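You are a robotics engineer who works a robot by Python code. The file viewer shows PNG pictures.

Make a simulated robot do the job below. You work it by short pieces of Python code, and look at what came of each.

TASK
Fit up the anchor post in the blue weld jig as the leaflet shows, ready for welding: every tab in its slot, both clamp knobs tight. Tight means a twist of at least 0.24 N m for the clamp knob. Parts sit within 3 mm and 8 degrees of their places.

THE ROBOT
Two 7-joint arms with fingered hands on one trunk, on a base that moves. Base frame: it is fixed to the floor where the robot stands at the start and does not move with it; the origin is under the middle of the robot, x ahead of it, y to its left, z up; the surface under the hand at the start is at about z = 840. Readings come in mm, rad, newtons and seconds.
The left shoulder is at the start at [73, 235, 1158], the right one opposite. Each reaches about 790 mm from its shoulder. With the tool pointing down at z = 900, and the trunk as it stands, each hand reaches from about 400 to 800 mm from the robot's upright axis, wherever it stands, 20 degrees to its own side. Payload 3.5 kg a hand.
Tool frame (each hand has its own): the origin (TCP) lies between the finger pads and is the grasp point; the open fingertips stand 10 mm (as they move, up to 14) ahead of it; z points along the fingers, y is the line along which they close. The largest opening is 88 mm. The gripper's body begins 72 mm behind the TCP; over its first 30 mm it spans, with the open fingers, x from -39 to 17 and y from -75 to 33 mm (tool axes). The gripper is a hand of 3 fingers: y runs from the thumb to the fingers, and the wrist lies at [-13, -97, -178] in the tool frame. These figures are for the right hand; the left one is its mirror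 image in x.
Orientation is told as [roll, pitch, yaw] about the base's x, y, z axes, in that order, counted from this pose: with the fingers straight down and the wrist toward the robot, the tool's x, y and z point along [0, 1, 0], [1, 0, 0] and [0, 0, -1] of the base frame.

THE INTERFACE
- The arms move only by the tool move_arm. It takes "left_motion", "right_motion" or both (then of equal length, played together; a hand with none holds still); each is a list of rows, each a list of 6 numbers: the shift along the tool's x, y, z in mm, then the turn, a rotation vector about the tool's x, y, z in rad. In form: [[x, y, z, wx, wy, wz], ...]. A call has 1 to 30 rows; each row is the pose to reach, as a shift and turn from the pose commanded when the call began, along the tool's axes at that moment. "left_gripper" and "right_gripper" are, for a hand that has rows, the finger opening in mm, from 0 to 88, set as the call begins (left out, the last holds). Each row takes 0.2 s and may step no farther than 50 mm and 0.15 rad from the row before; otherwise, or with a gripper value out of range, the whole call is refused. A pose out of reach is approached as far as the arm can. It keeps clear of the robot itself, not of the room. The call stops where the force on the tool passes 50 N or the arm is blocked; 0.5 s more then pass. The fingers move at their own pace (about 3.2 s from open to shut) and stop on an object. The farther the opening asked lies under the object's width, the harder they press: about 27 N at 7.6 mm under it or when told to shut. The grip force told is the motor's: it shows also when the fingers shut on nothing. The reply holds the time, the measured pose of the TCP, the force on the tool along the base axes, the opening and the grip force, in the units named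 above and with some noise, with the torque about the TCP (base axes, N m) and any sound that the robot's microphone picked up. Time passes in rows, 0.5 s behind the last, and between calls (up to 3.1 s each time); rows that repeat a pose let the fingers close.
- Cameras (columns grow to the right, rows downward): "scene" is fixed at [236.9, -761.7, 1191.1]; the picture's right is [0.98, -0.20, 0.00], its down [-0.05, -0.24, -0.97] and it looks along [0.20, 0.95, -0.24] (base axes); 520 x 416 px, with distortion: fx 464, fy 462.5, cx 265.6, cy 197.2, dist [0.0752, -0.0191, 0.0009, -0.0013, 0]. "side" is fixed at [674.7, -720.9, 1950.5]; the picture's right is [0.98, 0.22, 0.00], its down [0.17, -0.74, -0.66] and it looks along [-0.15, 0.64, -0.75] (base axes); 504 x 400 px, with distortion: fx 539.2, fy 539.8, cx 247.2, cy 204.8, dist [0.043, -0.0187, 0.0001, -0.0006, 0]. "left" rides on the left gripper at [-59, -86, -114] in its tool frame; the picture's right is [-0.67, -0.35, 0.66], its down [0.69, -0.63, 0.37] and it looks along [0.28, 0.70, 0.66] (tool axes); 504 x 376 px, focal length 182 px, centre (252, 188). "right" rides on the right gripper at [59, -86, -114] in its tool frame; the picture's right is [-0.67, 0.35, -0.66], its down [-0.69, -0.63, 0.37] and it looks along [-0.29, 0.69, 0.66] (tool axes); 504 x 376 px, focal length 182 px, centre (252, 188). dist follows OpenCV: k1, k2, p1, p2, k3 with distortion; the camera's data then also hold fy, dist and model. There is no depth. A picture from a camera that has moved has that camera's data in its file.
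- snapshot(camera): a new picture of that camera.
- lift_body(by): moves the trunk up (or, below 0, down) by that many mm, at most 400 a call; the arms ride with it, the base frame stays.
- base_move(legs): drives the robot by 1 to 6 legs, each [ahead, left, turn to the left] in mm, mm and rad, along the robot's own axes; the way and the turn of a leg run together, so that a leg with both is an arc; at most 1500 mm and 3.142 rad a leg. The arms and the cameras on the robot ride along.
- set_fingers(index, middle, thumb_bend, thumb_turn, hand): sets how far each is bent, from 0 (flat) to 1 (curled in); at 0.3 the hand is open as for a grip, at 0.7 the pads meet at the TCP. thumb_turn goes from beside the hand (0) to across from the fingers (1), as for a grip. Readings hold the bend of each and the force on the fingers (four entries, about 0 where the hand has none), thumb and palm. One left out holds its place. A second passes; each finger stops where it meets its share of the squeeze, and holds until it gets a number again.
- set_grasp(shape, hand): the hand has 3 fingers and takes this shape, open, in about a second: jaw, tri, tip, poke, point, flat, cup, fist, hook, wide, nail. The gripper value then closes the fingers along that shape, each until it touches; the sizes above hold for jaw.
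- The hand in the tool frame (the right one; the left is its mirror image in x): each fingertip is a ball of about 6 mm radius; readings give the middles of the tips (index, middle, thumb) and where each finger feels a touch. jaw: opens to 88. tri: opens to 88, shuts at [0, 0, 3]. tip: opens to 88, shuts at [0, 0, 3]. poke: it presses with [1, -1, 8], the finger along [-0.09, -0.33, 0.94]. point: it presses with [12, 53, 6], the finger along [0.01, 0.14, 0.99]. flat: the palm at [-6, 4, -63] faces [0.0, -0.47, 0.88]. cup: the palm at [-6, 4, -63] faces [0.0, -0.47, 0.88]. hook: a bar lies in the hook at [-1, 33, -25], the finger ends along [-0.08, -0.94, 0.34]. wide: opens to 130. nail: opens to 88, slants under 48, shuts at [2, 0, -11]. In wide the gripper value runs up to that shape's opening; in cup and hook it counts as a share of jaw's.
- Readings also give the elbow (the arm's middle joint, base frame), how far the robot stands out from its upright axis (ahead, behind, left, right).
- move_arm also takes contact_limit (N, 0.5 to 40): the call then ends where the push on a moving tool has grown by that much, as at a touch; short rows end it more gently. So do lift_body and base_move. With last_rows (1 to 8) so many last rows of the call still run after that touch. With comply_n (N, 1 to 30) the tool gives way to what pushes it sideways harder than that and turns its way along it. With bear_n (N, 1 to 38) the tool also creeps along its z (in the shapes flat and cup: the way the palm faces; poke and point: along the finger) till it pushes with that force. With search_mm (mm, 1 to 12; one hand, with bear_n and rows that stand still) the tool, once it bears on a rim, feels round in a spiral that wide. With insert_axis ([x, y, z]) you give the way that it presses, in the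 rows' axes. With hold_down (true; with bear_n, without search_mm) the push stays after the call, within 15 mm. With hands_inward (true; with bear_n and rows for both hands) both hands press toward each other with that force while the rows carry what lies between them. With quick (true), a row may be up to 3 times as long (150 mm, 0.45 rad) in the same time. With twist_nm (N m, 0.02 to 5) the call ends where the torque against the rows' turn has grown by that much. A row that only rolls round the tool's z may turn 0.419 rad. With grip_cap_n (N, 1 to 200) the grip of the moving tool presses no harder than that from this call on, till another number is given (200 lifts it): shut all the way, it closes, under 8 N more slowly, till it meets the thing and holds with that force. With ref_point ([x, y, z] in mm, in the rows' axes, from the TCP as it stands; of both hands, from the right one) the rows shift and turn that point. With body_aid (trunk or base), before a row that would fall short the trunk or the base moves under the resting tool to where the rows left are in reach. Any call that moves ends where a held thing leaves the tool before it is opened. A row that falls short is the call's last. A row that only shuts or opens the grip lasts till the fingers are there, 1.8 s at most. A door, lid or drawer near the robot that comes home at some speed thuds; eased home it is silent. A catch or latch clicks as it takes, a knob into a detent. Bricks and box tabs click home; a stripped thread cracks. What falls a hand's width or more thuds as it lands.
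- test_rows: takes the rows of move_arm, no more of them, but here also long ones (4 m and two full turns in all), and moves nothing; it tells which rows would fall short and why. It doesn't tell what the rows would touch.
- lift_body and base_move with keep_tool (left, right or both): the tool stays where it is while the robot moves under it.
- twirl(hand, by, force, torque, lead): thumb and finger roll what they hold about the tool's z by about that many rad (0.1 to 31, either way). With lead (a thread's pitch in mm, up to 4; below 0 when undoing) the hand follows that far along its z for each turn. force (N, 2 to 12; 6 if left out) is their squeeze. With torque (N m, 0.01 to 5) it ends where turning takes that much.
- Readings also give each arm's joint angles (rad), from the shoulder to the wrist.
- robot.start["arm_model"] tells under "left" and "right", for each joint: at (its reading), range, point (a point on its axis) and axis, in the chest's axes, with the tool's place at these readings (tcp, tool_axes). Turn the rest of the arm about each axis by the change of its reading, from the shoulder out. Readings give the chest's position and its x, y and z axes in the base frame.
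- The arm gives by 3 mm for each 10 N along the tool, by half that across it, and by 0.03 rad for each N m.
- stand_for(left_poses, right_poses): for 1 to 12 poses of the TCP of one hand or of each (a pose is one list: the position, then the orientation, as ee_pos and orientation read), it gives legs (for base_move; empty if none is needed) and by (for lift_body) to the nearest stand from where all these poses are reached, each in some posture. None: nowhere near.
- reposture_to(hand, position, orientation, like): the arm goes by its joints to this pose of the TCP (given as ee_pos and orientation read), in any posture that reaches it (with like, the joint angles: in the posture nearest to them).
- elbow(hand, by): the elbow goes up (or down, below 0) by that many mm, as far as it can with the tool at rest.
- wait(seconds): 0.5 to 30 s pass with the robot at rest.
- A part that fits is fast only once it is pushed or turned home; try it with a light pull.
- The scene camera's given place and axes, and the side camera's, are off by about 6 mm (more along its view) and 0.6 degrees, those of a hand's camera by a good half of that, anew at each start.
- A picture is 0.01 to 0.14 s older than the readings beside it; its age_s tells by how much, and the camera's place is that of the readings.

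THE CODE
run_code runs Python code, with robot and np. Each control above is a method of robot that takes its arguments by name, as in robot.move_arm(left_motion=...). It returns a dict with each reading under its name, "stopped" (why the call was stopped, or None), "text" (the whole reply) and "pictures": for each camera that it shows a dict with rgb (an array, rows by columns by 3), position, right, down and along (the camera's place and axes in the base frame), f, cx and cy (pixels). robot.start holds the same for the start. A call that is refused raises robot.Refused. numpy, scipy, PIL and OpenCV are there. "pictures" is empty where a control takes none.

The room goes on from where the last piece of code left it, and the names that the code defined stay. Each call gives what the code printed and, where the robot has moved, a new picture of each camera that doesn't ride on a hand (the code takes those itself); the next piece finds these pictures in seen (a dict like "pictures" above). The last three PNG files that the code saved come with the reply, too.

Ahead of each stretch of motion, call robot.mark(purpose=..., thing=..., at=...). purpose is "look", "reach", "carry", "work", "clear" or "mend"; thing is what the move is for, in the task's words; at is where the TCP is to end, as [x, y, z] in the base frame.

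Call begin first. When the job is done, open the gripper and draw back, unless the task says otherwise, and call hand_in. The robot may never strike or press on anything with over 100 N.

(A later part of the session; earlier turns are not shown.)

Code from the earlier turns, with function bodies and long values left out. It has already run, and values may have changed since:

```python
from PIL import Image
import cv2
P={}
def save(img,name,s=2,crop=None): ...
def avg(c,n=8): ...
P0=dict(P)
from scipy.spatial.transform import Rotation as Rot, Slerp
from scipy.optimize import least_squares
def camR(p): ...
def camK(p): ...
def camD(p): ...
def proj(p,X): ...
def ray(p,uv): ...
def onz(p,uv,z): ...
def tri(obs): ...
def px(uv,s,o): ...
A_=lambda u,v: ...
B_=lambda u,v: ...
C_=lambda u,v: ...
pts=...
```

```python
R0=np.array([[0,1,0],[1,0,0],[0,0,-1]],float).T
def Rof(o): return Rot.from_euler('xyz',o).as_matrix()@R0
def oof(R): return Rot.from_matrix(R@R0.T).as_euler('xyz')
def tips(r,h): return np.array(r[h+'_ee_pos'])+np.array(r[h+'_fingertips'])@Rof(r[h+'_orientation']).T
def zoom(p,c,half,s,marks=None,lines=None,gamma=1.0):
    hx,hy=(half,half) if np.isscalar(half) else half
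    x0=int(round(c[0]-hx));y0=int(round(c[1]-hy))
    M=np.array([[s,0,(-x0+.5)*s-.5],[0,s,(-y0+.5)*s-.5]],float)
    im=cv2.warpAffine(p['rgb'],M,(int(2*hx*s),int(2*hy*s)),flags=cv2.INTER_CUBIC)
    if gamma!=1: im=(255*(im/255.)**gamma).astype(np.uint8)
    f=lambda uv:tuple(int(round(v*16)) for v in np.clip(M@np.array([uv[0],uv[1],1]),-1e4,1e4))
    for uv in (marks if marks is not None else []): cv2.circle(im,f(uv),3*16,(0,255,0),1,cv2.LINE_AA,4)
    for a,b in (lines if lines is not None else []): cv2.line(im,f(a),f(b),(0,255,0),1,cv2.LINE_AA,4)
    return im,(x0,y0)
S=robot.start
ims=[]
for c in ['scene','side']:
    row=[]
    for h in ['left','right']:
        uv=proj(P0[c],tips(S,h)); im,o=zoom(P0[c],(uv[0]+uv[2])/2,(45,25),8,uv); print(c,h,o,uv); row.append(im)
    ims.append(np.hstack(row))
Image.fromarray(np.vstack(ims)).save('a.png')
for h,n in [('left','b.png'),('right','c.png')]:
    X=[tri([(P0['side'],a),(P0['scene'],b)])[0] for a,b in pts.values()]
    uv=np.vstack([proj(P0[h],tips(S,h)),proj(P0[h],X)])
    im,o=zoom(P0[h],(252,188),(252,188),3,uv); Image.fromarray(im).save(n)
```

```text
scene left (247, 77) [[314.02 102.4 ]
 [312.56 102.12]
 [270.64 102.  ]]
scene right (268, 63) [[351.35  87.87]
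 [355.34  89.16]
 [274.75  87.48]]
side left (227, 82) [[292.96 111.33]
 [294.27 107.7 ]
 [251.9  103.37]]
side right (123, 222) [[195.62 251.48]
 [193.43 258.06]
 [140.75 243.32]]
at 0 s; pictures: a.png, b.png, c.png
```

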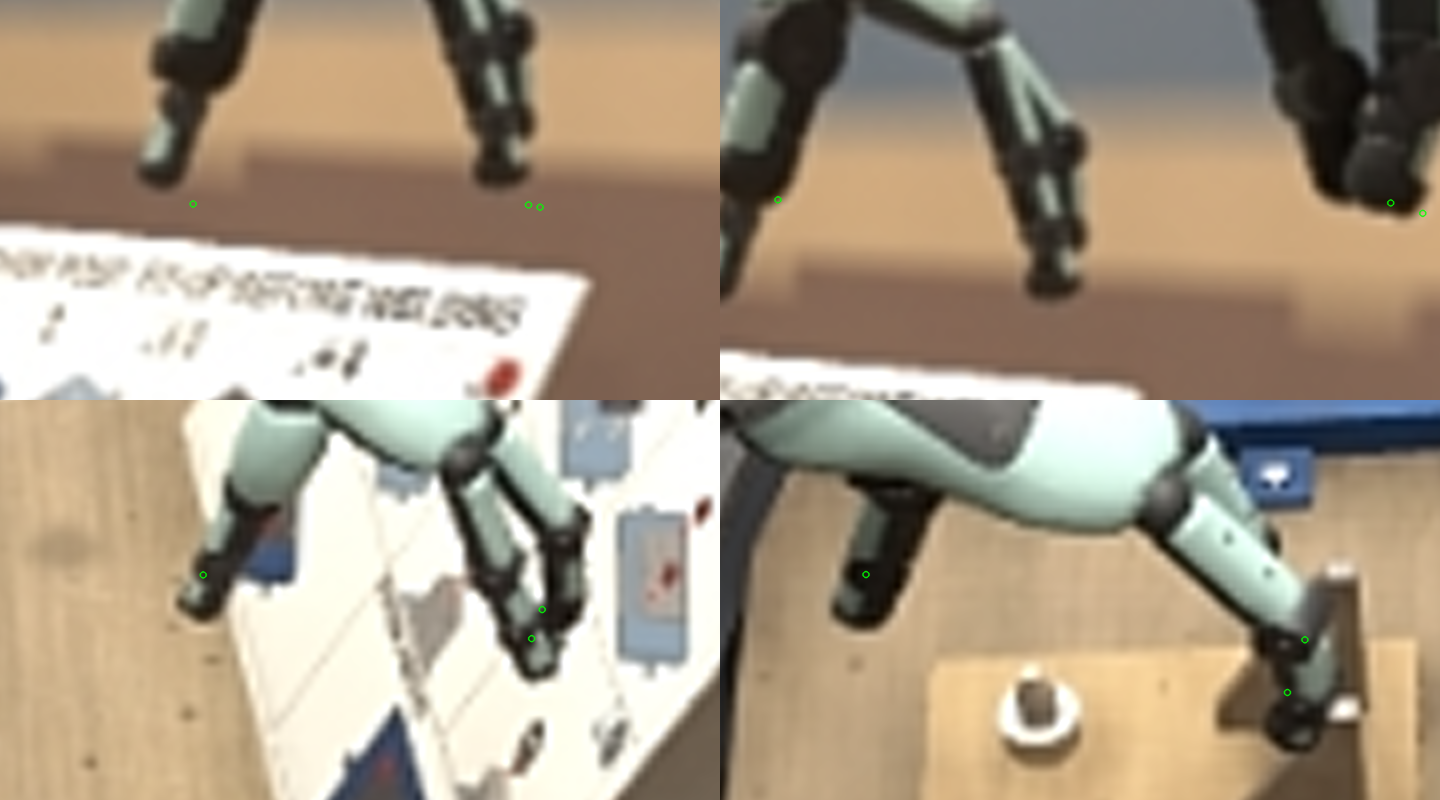

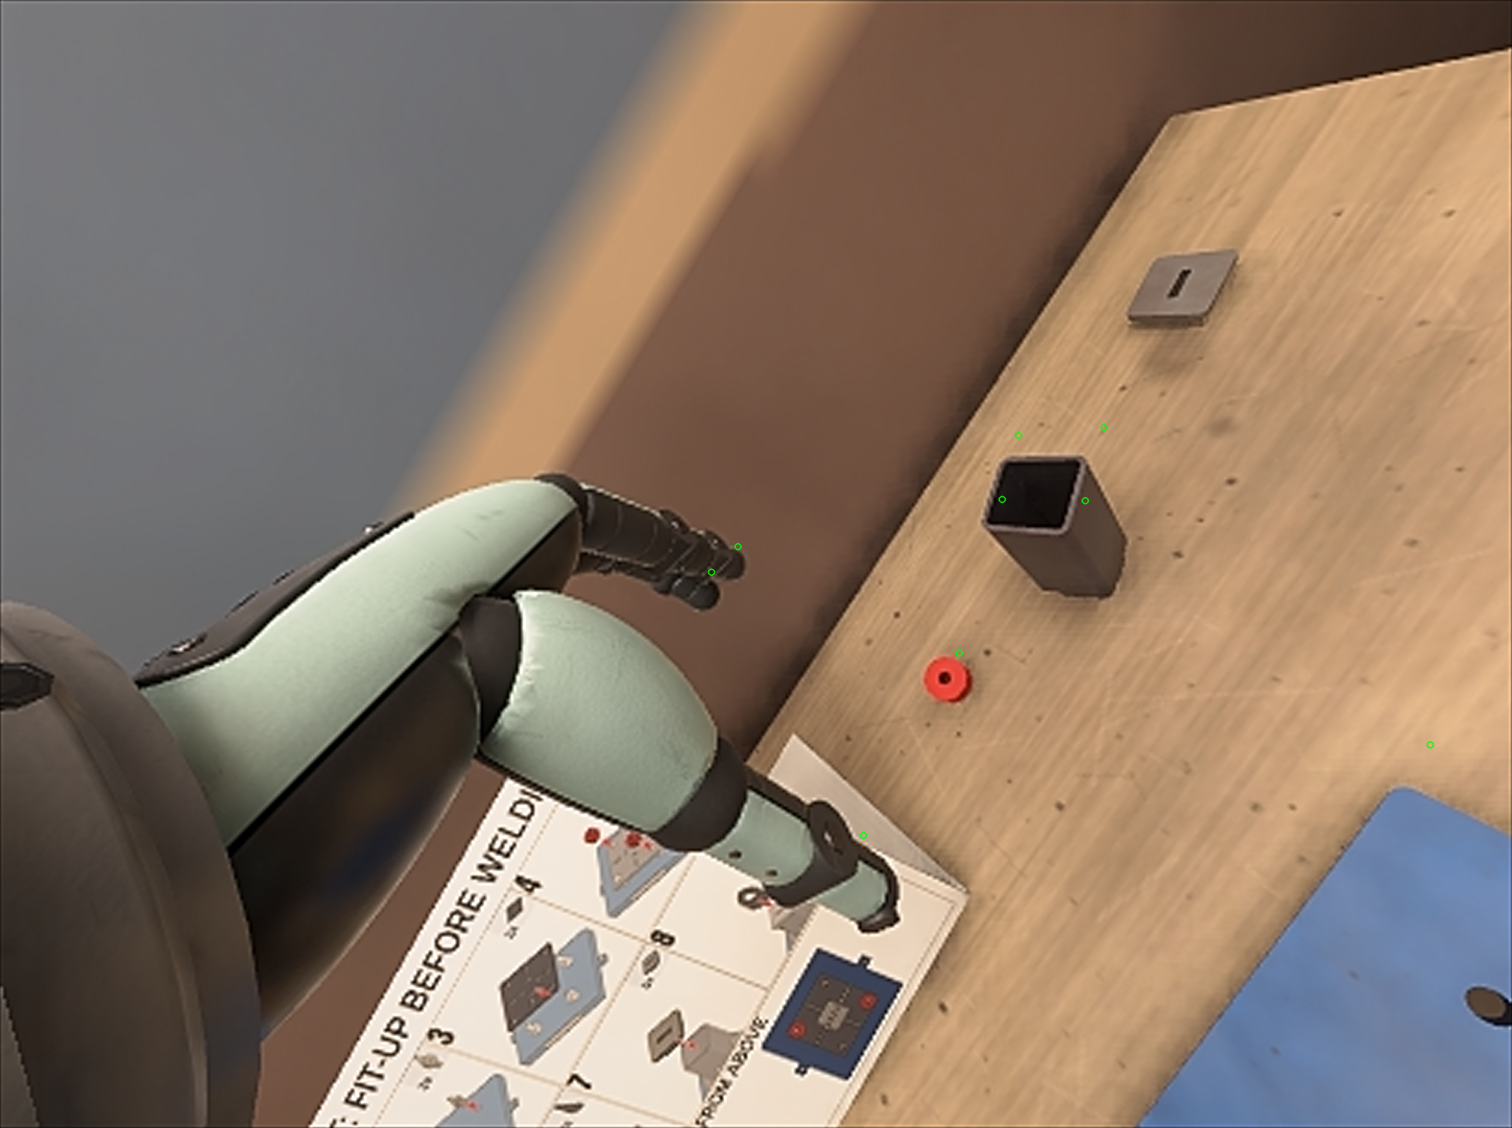

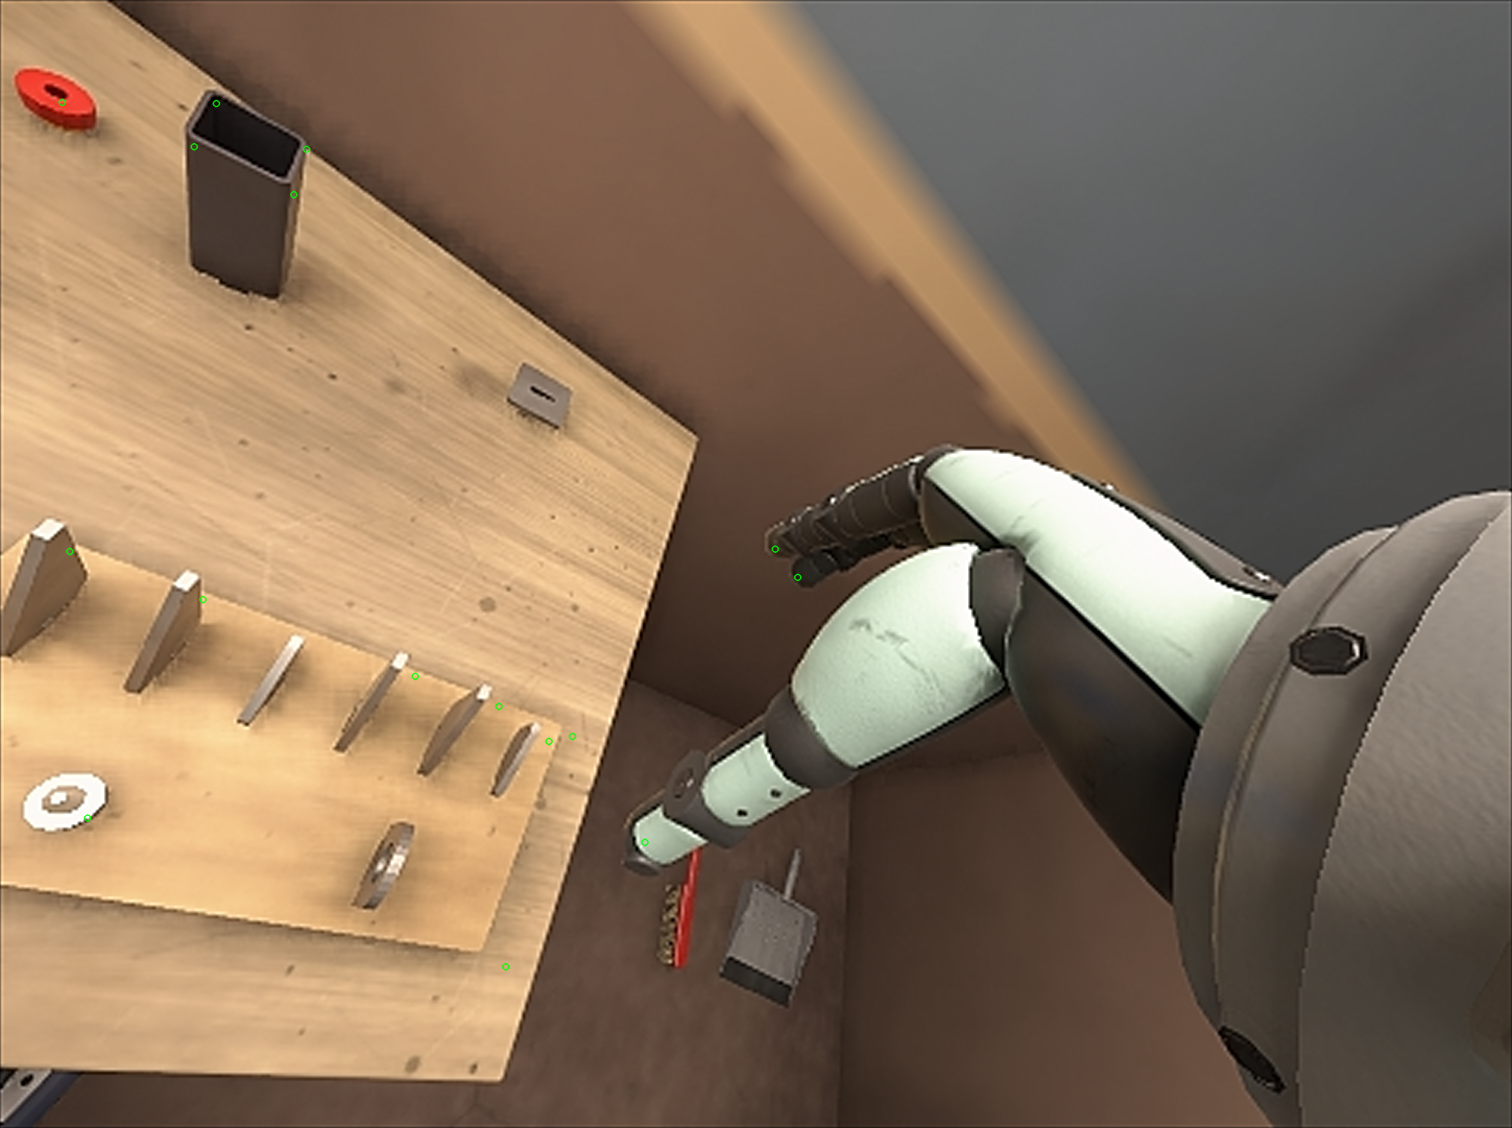

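```python
def avg(c,n=6):
    ps=[];rs=[]
    for i in range(n):
        r=robot.snapshot(camera=c); ps.append(r['pictures'][c]); rs.append(r)
    p=dict(ps[-1]); p['rgb']=np.mean([q['rgb'].astype(float) for q in ps],0).round().astype(np.uint8)
    for k in ['position','right','down','along']: p[k]=np.mean([q[k] for q in ps],0)
    p['cam']=c
    p['r']={k:np.mean([np.array(q[k],float) for q in rs],0) for k in rs[0] if k.endswith(('ee_pos','orientation','fingertips','opening'))}
    return p
IM={c+'0':avg(c,10) for c in ['left','right','scene','side']}
print(IM['left0']['r'])
T3=lambda u,v:px((u,v),3,(0,0))
OBS=[] # (img,name,uv,sigma)
for k,(a,b) in pts.items():
    s=0.7 if k.startswith(('tube','pl','jig','stud')) else 0.35
    OBS+= [('side0',k,a,s),('scene0',k,b,s)]
for k,uv in dict(knobR=(944,678),tubeF=(984,528),tubeR=(1003,458),tubeN=(1087,457),tubeL=(1070,533),cap=(1181,284),holeFR=(1485,1003),t_cFR=(1171,116),t_a=(1177,554),t_b=(1230,481),t_c=(1220,426),t_d=(1123,388),t_f=(897,614),t_g=(869,640),t_h=(1060,806)).items(): OBS.append(('left0',k,T3(*uv),.5))
for k,uv in dict(knobR=(56,92),tubeF=(211,89),tubeL=(186,132),tubeR=(307,141),tubeN=(290,183),cap=(542,394),g1=(48,530),g2=(187,581),g3=(400,660),g4=(484,692),s2=(535,728),pin2=(58,799),rackNR=(482,951),rackFR=(561,725),t_cFR=(698,437),t_a=(248,327),t_b=(332,376),t_c=(395,385),t_d=(454,351),t_e=(487,604)).items(): OBS.append(('right0',k,T3(*uv),.5))
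for k,uv in dict(t_a=(947,399),t_b=(960,510),t_c=(1028,578),t_d=(1217,605),t_e=(696,925),t_f=(1248,146),t_g=(1255,90),t_h=(842,91),cap=(1263,763)).items(): OBS.append(('side0',k,B_(*uv),.3))
OBS.append(('scene0','t_e',C_(1358,665),.4))
KN=[] # known points
S0=IM['left0']['r'] if 'left_ee_pos' in IM['left0']['r'] else S
tl=tips(S0,'left');tr=tips(S0,'right')
KN+=[('scene0',tl[2],px((161,167),8,(247,77)),.6),('scene0',tl[0],px((507,168),8,(247,77)),.8),('scene0',tr[1],px((1385-720,181),8,(268,63)),.8),
('side0',tl[2],px((199,600-400),8,(227,82)),.6),('side0',tl[0],px((536,661-400),8,(227,82)),.7),('side0',tr[2],px((858-720,606-400),8,(123,222)),.6),('side0',tr[1],px((1293-720,725-400),8,(123,222)),.8),
('left0',tl[2],T3(872,905),3),('left0',tl[0],T3(728,564),2),('left0',tl[1],T3(703,594),2),
('right0',tr[2],T3(650,850),3),('right0',tr[0],T3(782,541),2),('right0',tr[1],T3(806,570),2)]
CAL={c:np.zeros(6) for c in ['left','right','scene','side']}
def cor(p,c=None):
    c=CAL[p['cam']] if c is None else c
    R=camR(p); q=dict(p); q['position']=p['position']+R.T@c[:3]
    R2=Rot.from_rotvec(c[3:]).as_matrix().T@R
    q['right'],q['down'],q['along']=R2; return q
PRI={'scene':np.r_[5,5,9,[.009]*3],'side':np.r_[5,5,9,[.009]*3],'left':np.r_[3,3,5,[.005]*3],'right':np.r_[3,3,5,[.005]*3]}
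GROUPS=[['holeNL','holeFR','jigNL','jigFL','jigFR'],['g1','g2','g3','g4'],['rackNR','rackFR','rackNL'],['plNL','plFL','plFR','plNR'],['tubeN','tubeL','tubeR','tubeF'],['knobL','knobR'],['pin1','pin2'],['studFL','studNR']]
def BA(verbose=True):
    global LM,ZT
    names=sorted({o[1] for o in OBS if sum(1 for q in OBS if q[1]==o[1])>1})
    cams=list(CAL); himgs=[k for k in {o[0] for o in OBS} if IM[k]['cam'] in('left','right')]
    X0=np.array([tri([(cor(IM[o[0]]),o[2]) for o in OBS if o[1]==n])[0] for n in names])
    ix={n:i for i,n in enumerate(names)}
    by={}
    for o in OBS:
        if o[1] in ix: by.setdefault(o[0],[]).append(o)
    nh=len(himgs)
    def res(x,show=False):
        cal={c:x[6*i:6*i+6]*PRI[c] for i,c in enumerate(cams)}; zt=x[24]; X=x[25+6*nh:].reshape(-1,3)
        out=[x[:24],[(zt-840)/5],x[25:25+6*nh]]
        Q={}
        for k in set(by)|{q[0] for q in KN}:
            c=cal[IM[k]['cam']]
            if k in himgs: j=himgs.index(k); c=c+x[25+6*j:31+6*j]*np.r_[.2,.2,.2,.001,.001,.001]
            Q[k]=cor(IM[k],c)
        for k,os in by.items():
            e=(proj(Q[k],X[[ix[o[1]] for o in os]])-np.array([o[2] for o in os]))
            w=e/np.array([o[3] for o in os])[:,None]; out.append(w.ravel())
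            if show:
                for o,ee,ww in zip(os,e,w):
                    if np.abs(ww).max()>2: print('big',k,o[1],ee)
        for k,Xk,uv,s in KN:
            e=proj(Q[k],Xk)-uv; out.append(e/s)
            if show and np.abs(e/s).max()>1.5: print('kn',k,e)
        out.append([(X[ix[n],2]-zt)/.3 for n in names if n.startswith('t_')])
        for g in GROUPS:
            z=X[[ix[n] for n in g if n in ix],2]; out.append((z-z.mean())/.3)
        return np.concatenate(out)
    x0=np.r_[np.concatenate([CAL[c]/PRI[c] for c in cams]),840,np.zeros(6*nh),X0.ravel()]
    s=least_squares(res,x0,loss='soft_l1',f_scale=2.5)
    for i,c in enumerate(cams): CAL[c]=s.x[6*i:6*i+6]*PRI[c]
    ZT=s.x[24]; LM=dict(zip(names,s.x[25+6*nh:].reshape(-1,3)))
    res(s.x,True); print('cost',s.cost,'zt',ZT)
    for c in cams: print(c,CAL[c][:3],np.degrees(CAL[c][3:]))
    if verbose:
        sd=np.sqrt(np.diag(np.linalg.pinv(s.jac.T@s.jac)))[25+6*nh:].reshape(-1,3)
        for n,d in zip(names,sd):
            if not n.startswith('t_'): print(n,LM[n],d)
BA()
```

```text
{}
cost 33.205496192836556 zt 841.2677630275947
left [ 0.57 -7.    9.12] [0.22 0.28 0.16]
right [-3.    1.49  2.48] [ 0.01 -0.06 -0.19]
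scene [ -1.31   2.77 -13.47] [-0.53  0.52 -0.03]
side [-3.94 -2.36  7.4 ] [ 0.27  0.2  -0.22]
cap [739.89 -36.2  855.19] [1.46 1.28 1.84]
g1 [395.09  10.31 934.84] [0.81 1.03 1.23]
g2 [409.49 -37.05 934.89] [0.84 0.99 1.23]
g3 [ 438.55 -132.11  934.77] [0.85 0.96 1.22]
g4 [ 452.89 -179.39  934.91] [0.88 0.99 1.22]
holeFR [372.12 195.64 859.86] [1.02 1.32 1.54]
holeNL [232.87 270.27 859.75] [1.34 2.12 1.57]
jigFL [373.93 377.08 859.79] [1.76 3.22 1.57]
jigFR [440.59 151.14 859.77] [1.48 2.41 1.57]
jigNL [165.07 313.33 859.78] [1.89 3.19 1.57]
knobL [183.51 688.65 860.31] [1.86 3.88 1.72]
knobR [617.88 288.23 860.27] [1.23 1.69 1.69]
lugbolt [339.97 106.61 847.42] [1.09 1.92 1.8 ]
pin1 [304.71 -16.18 892.06] [1.05 1.44 1.52]
pin2 [321.71 -74.15 891.94] [0.96 1.05 1.51]
plFL [218.68 590.45 873.47] [2.11 4.64 2.15]
plFR [265.37 450.72 873.47] [1.87 4.03 2.15]
plNL [ 77.63 541.93 873.43] [2.34 4.66 2.16]
plNR [124.41 404.88 873.46] [2.08 4.05 2.15]
rackFR [ 493.94 -249.65  860.27] [1.1  1.19 1.54]
rackNL [263.63   1.19 860.39] [1.19 1.56 1.56]
rackNR [ 352.53 -293.14  860.48] [1.09 1.27 1.56]
s2 [ 467.85 -226.9   896.05] [0.98 1.14 1.45]
studFL [340.01 302.69 886.09] [1.61 3.49 2.12]
studNR [265.23 165.71 886.13] [1.56 3.13 2.12]
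tubeF [631.07 192.98 955.85] [1.15 1.25 1.23]
tubeL [592.34 165.8  955.96] [1.05 1.17 1.22]
tubeN [620.37 128.06 955.94] [1.09 1.12 1.22]
tubeR [658.48 154.83 955.96] [1.23 1.21 1.23]
at 0 s; pictures: none, as the robot has not moved
```

```python
C=lambda k:cor(IM[k])
S8=lambda u,v:px((u,v),8,(195,95))
im,o=zoom(IM['side0'],(292,92),(50,88),6); Image.fromarray(im).save('a.png'); print(o)
BR,e=tri([(C('scene0'),S8(634,951)),(C('left0'),T3(968,893)),(C('side0'),(271.5,172.5))]);print(BR,e)
TR,e=tri([(C('scene0'),S8(1008,133)),(C('side0'),(333.5,93))]);print(TR,e)
TL,e=tri([(C('scene0'),S8(364,75)),(C('side0'),(299,9))]);print(TL,e)
BL,e=tri([(C('scene0'),S8(66,716)),(C('side0'),A_(838,105))]);print(BL,e)
def rect(p,O,ex,ey,w,h,s):
    g=np.stack(np.meshgrid(np.arange(int(w*s))/s,np.arange(int(h*s))/s),-1)
    X=O+g[...,:1]*ex+g[...,1:]*ey
    uv=proj(p,X).astype(np.float32)
    behind=((X-p['position'])@p['along'])<5
    uv[behind]=-10
    return cv2.remap(p['rgb'],uv[...,0],uv[...,1],cv2.INTER_CUBIC)
ex=(TR-TL);W=np.linalg.norm(ex);ex/=W;ey=BR-TR;H=np.linalg.norm(ey);ey/=H;print(W,H)
LEAF=(TL,ex,ey,W,H)
Image.fromarray(np.vstack([rect(C('scene0'),*LEAF,2.6),rect(C('side0'),*LEAF,2.6)])).save('b.png')
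Image.fromarray(rect(C('left0'),*LEAF,4.5)).save('c.png')
```

```text
(242, 4)
[500.27 366.97 844.33] [array([-0.2,  0.2]), array([ 0.2, -0.4]), array([ 0.1, -0.3])]
[ 638.94  421.83 1105.36] [array([-0.2, -0.1]), array([0.1, 0.1])]
[ 485.91  811.8  1104.21] [array([0.2, 0.1]), array([-0.2, -0.2])]
[346.8  756.47 844.38] [array([-0., -0.]), array([0., 0.])]
418.9226919509502 300.62518832732076
at 0 s; pictures: a.png, b.png, c.png
```

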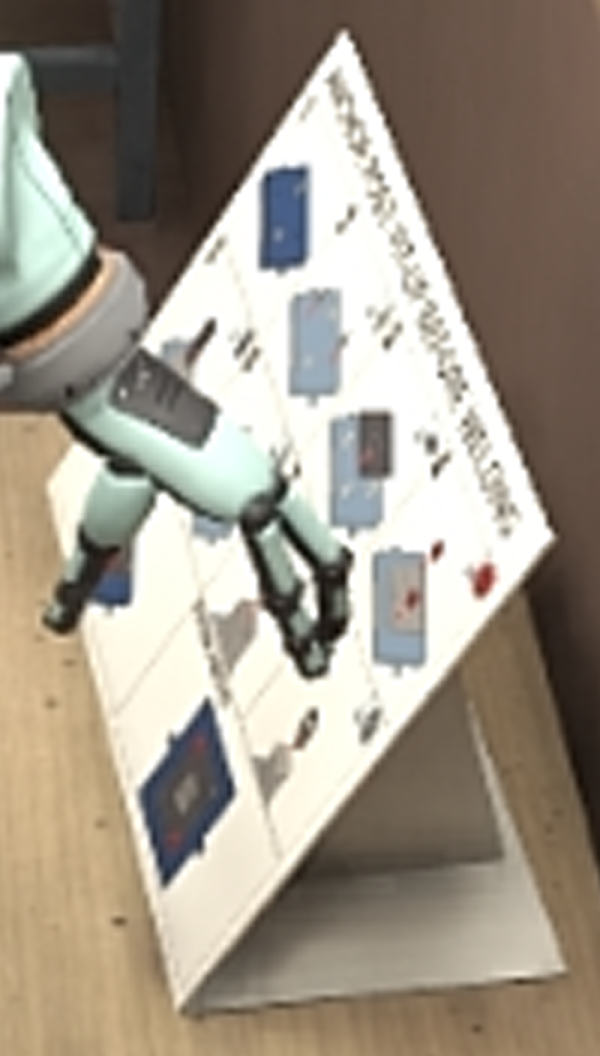

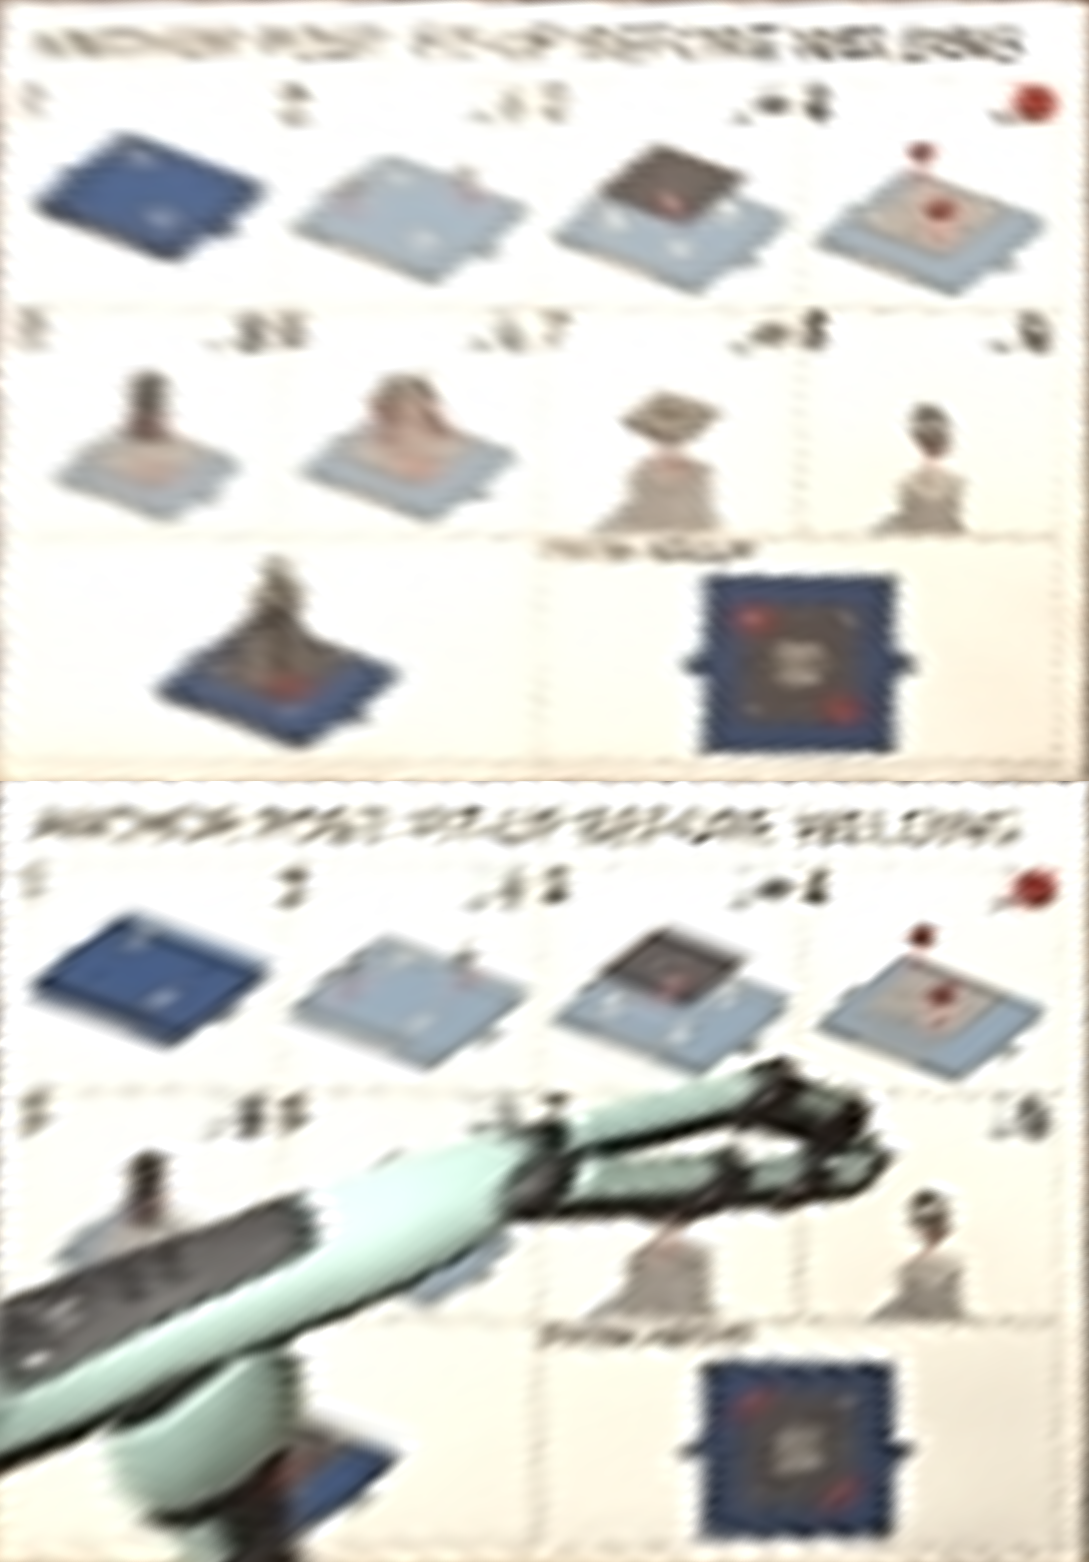

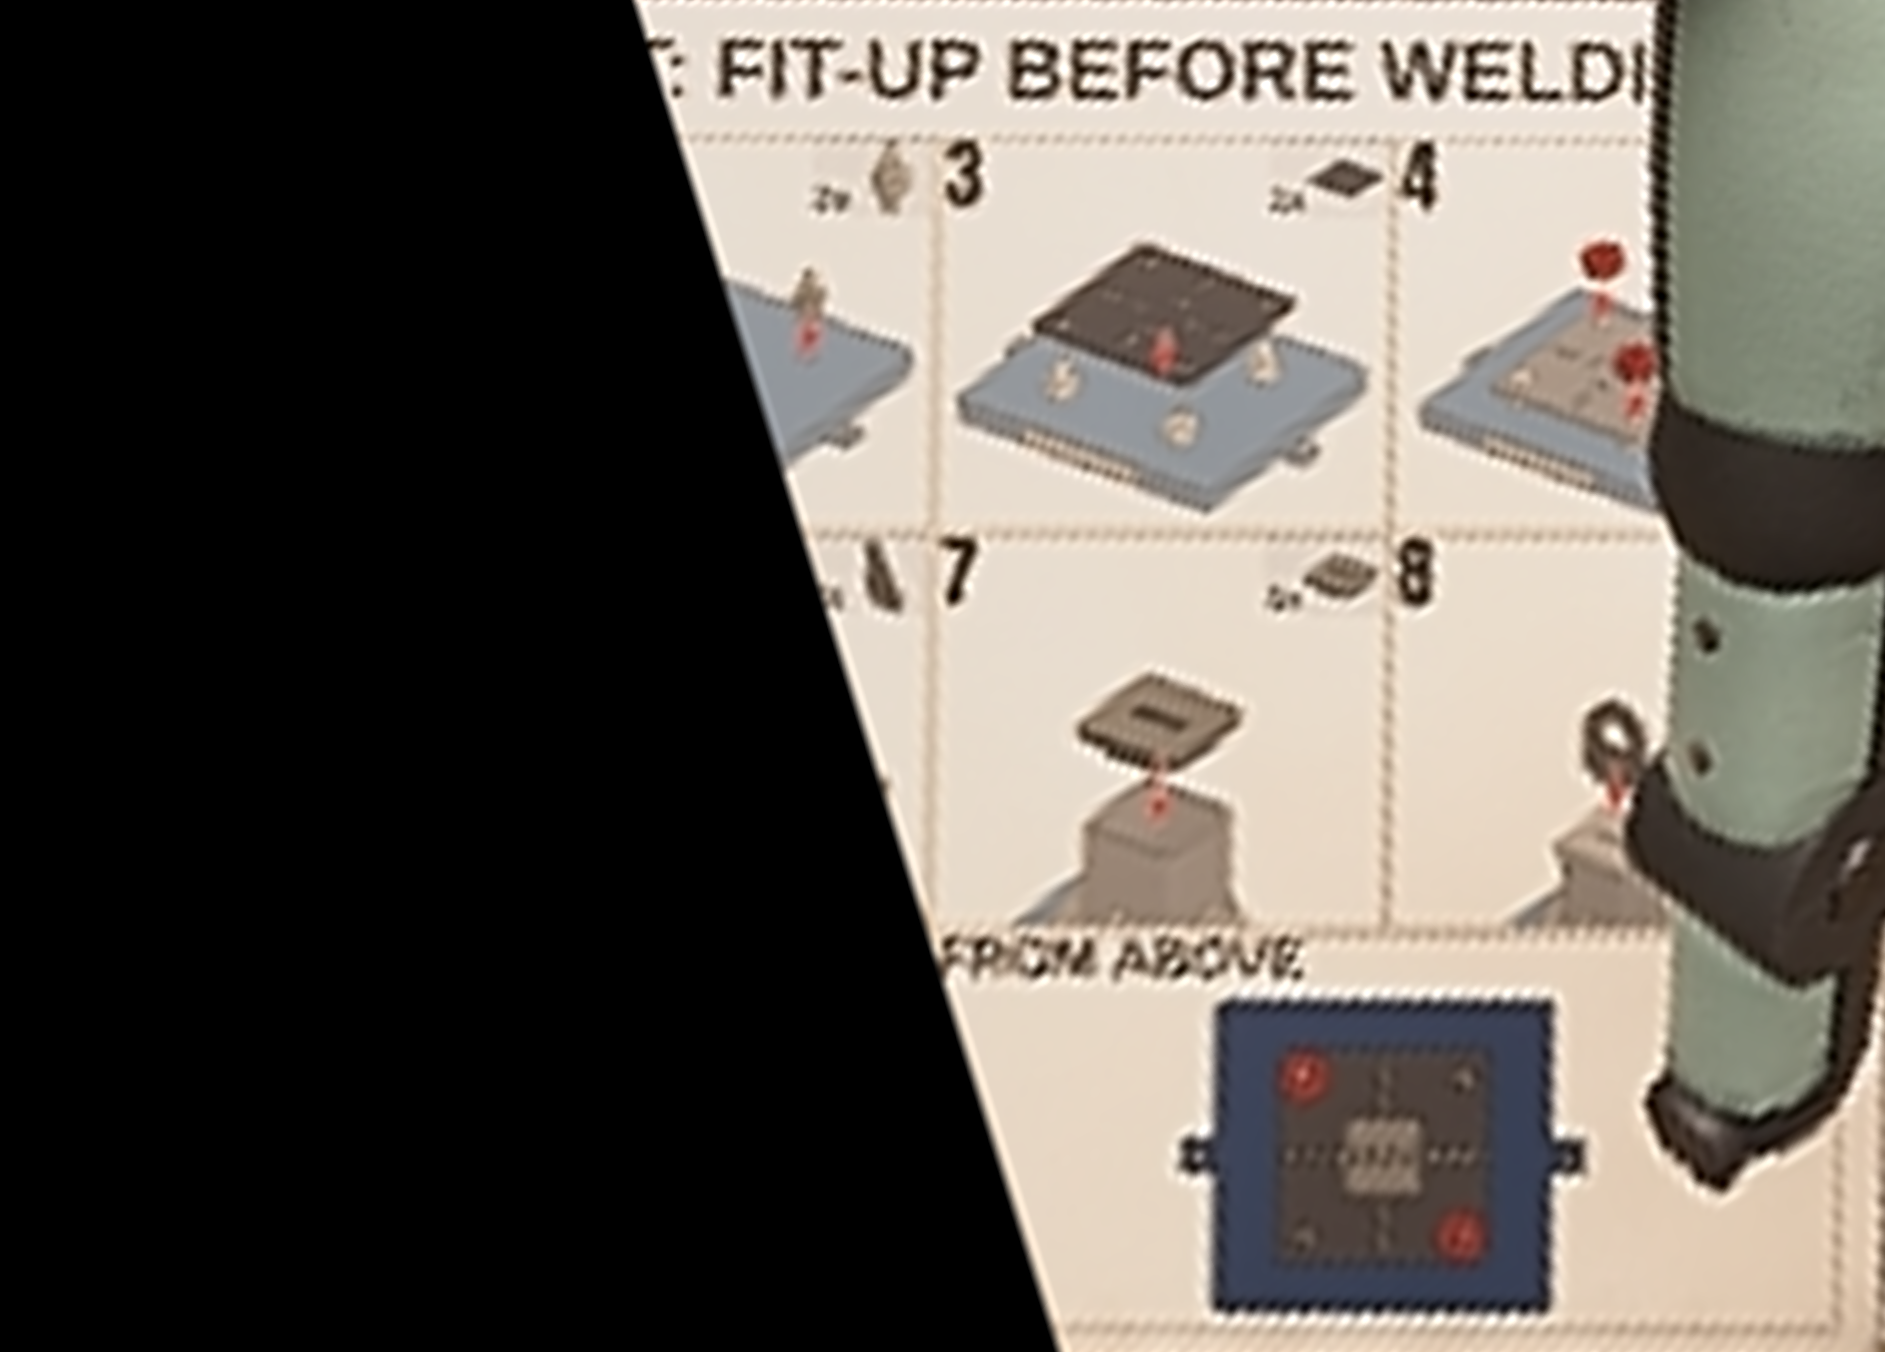

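```python
TH=np.radians(17.0); eu=np.array([np.cos(TH),np.sin(TH),0]); ev=np.array([-np.sin(TH),np.cos(TH),0]); ez=np.array([0,0,1.])
def W_(u,v,z): return u*eu+v*ev+z*ez
def T_(X): X=np.array(X,float); return np.stack([X@eu,X@ev,X@ez],-1)
for n in LM:
    if not n.startswith('t_'): print(n,T_(LM[n]))
def top(p,uc,vc,z,half,s,grid=10,gamma=1.0,marks=None,polys=None):
    # picture: up=+u, right=-v
    hu,hv=(half,half) if np.isscalar(half) else half
    im=rect(p,W_(uc+hu,vc+hv,z),-ev,-eu,2*hv,2*hu,s)
    if gamma!=1: im=(255*(im/255.)**gamma).astype(np.uint8)
    im=np.ascontiguousarray(im)
    f=lambda u,v:(int(round((vc+hv-v)*s*16)),int(round((uc+hu-u)*s*16)))
    if grid:
        ov=im.copy()
        for u in np.arange(np.ceil((uc-hu)/grid)*grid,uc+hu,grid):
            cv2.line(ov,f(u,vc+hv),f(u,vc-hv),(255,255,0),1,cv2.LINE_AA,4)
        for v in np.arange(np.ceil((vc-hv)/grid)*grid,vc+hv,grid):
            cv2.line(ov,f(uc+hu,v),f(uc-hu,v),(255,255,0),1,cv2.LINE_AA,4)
        im=cv2.addWeighted(ov,.3,im,.7,0)
        for u in np.arange(np.ceil((uc-hu)/grid)*grid,uc+hu,grid): cv2.putText(im,'%d'%u,(0,f(u,0)[1]//16),0,.4,(0,255,255),1)
        for v in np.arange(np.ceil((vc-hv)/grid)*grid,vc+hv,grid): cv2.putText(im,'%d'%v,(f(0,v)[0]//16,10),0,.4,(0,255,255),1)
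    for m in marks or []: cv2.circle(im,f(m[0],m[1]),int(16*s*(m[2] if len(m)>2 else .4)),(0,255,0),1,cv2.LINE_AA,4)
    for pl in polys or []:
        for a,b in zip(pl,np.roll(pl,1,0)): cv2.line(im,f(*a[:2]),f(*b[:2]),(0,255,0),1,cv2.LINE_AA,4)
    return im
def sv(im,n): Image.fromarray(im).save(n)
sv(top(C('side0'),309,425,873.5,90,6),'a.png')
sv(np.hstack([top(C(k),645,-29,956,45,6) for k in ['side0','left0','right0']]),'b.png')
sv(np.vstack([np.hstack([top(C(k),697,-251,855,45,6) for k in ['side0','left0','right0']]),np.hstack([top(C(k),675,95,860,(25,45),6) for k in ['side0','left0','right0']])]),'c.png')
```

```text
cap [ 696.98 -250.94  855.19]
g1 [ 380.84 -105.66  934.84]
g2 [ 380.76 -155.15  934.89]
g3 [ 380.77 -254.56  934.77]
g4 [ 380.66 -303.96  934.91]
holeFR [413.06  78.29 859.86]
holeNL [301.72 190.38 859.75]
jigFL [467.84 251.28 859.79]
jigFR [465.53  15.72 859.77]
jigNL [249.47 251.38 859.78]
knobL [376.83 604.91 860.31]
knobR [675.15  94.98 860.27]
lugbolt [356.28   2.56 847.42]
pin1 [ 286.67 -104.56  892.06]
pin2 [ 285.98 -164.97  891.94]
plFL [381.75 500.71 873.47]
plFR [385.56 353.44 873.47]
plNL [232.69 495.55 873.43]
plNR [237.35 350.82 873.46]
rackFR [ 399.37 -383.15  860.27]
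rackNL [252.46 -75.94 860.39]
rackNR [ 251.42 -383.4   860.48]
s2 [ 381.07 -353.77  896.05]
studFL [413.65 190.05 886.09]
studNR [302.09  80.92 886.13]
tubeF [659.92   0.04 955.85]
tubeL [614.93 -14.63 955.96]
tubeN [630.7  -58.91 955.94]
tubeR [674.97 -44.45 955.96]
at 0 s; pictures: a.png, b.png, c.png
```

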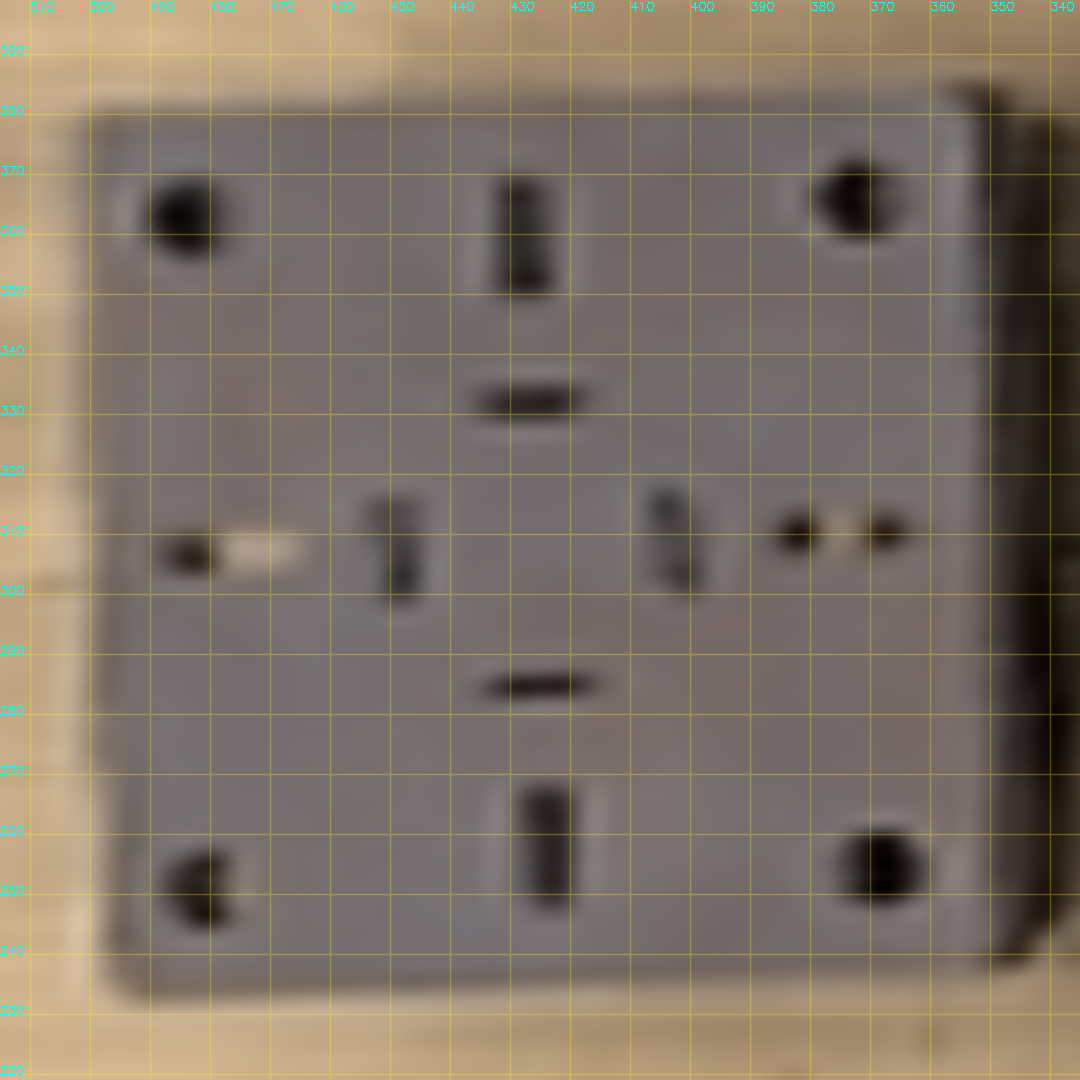

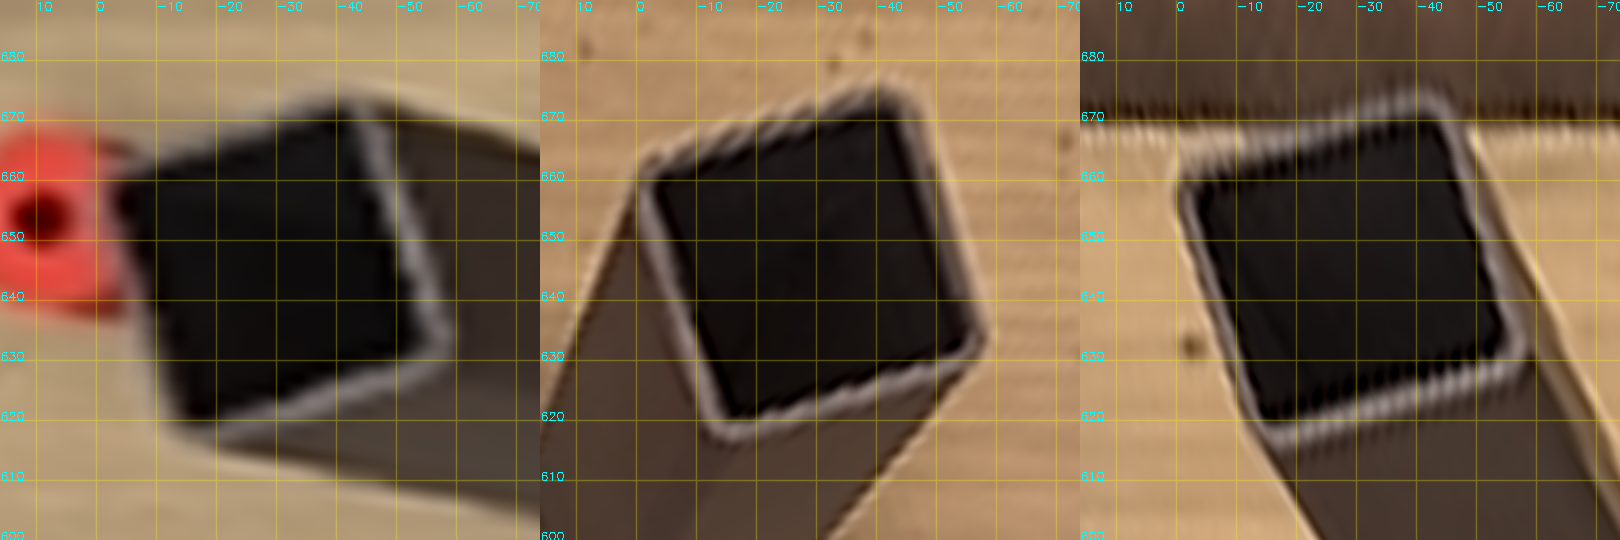

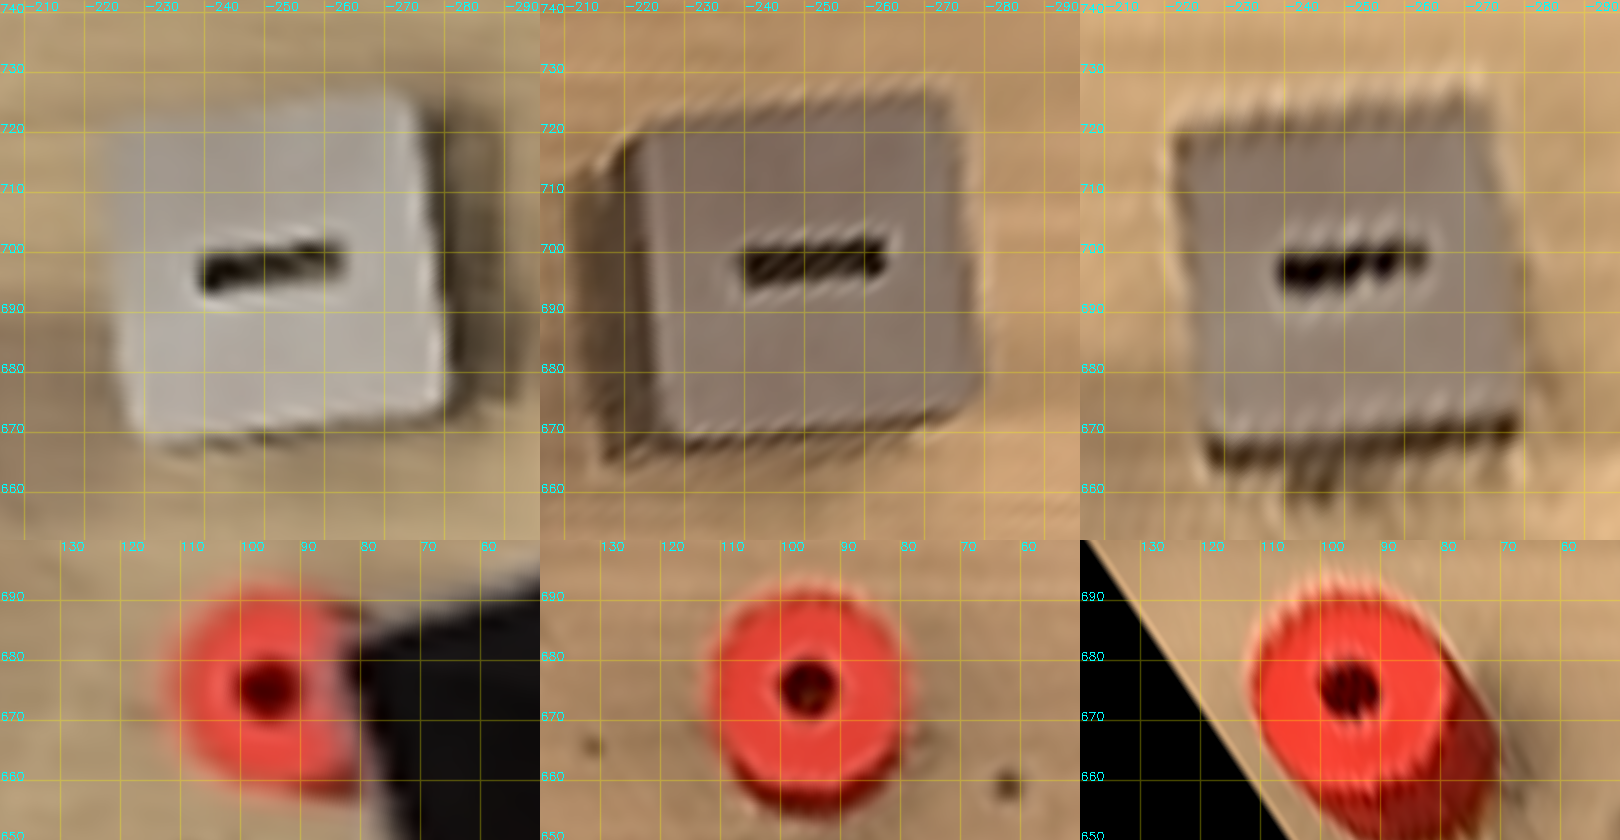

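```python
def elev(p,Xc,ex,hw,z0,z1,s,grid=10,gamma=1.0,polys=None):
    ex=np.array(ex,float); ex/=np.linalg.norm(ex)
    O=np.array([Xc[0],Xc[1],z1])-hw*ex
    im=np.ascontiguousarray(rect(p,O,ex,-ez,2*hw,z1-z0,s))
    if gamma!=1: im=(255*(im/255.)**gamma).astype(np.uint8)
    f=lambda a,z:(int(round((a+hw)*s*16)),int(round((z1-z)*s*16)))
    ov=im.copy()
    for z in np.arange(np.ceil(z0/grid)*grid,z1,grid): cv2.line(ov,f(-hw,z),f(hw,z),(255,255,0),1,cv2.LINE_AA,4)
    for a in np.arange(np.ceil(-hw/grid)*grid,hw,grid): cv2.line(ov,f(a,z0),f(a,z1),(255,255,0),1,cv2.LINE_AA,4)
    im=cv2.addWeighted(ov,.3,im,.7,0)
    for z in np.arange(np.ceil(z0/grid)*grid,z1,grid): cv2.putText(im,'%d'%z,(0,f(0,z)[1]//16),0,.4,(0,255,255),1)
    for a in np.arange(np.ceil(-hw/grid)*grid,hw,grid): cv2.putText(im,'%d'%a,(f(a,0)[0]//16,10),0,.4,(0,255,255),1)
    for pl in polys or []:
        for a,b in zip(pl,np.roll(pl,1,0)): cv2.line(im,f(*a[:2]),f(*b[:2]),(0,255,0),1,cv2.LINE_AA,4)
    return im
def facing(p,X):
    d=np.array(X)-p['position']; return np.array([d[1],-d[0],0])
sc=C('scene0')
eye,e=tri([(C('side0'),B_(168,917)),(sc,C_(855,668))]); print(T_(eye),e)
sv(np.hstack([elev(sc,W_(360,-307,0),eu,45,850,945,8),elev(sc,W_(286,T_(eye)[1]-3,0),eu,45,850,945,8)]),'a.png')
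sv(np.hstack([elev(sc,LM[k],facing(sc,LM[k]),22,835,900,9) for k in ['pin1','pin2','studNR','knobR']]),'b.png')
tc=np.mean([LM['tube'+k] for k in 'NLRF'],0)
sv(np.hstack([elev(sc,tc,facing(sc,tc),50,825,970,7,gamma=.6),elev(sc,LM['cap'],facing(sc,LM['cap']),50,825,970,7,gamma=.7)]),'c.png')
```

```text
[ 284.98 -306.64  892.12] [array([-0.1, -0.1]), array([0.2, 0.1])]
at 0 s; pictures: a.png, b.png, c.png
```

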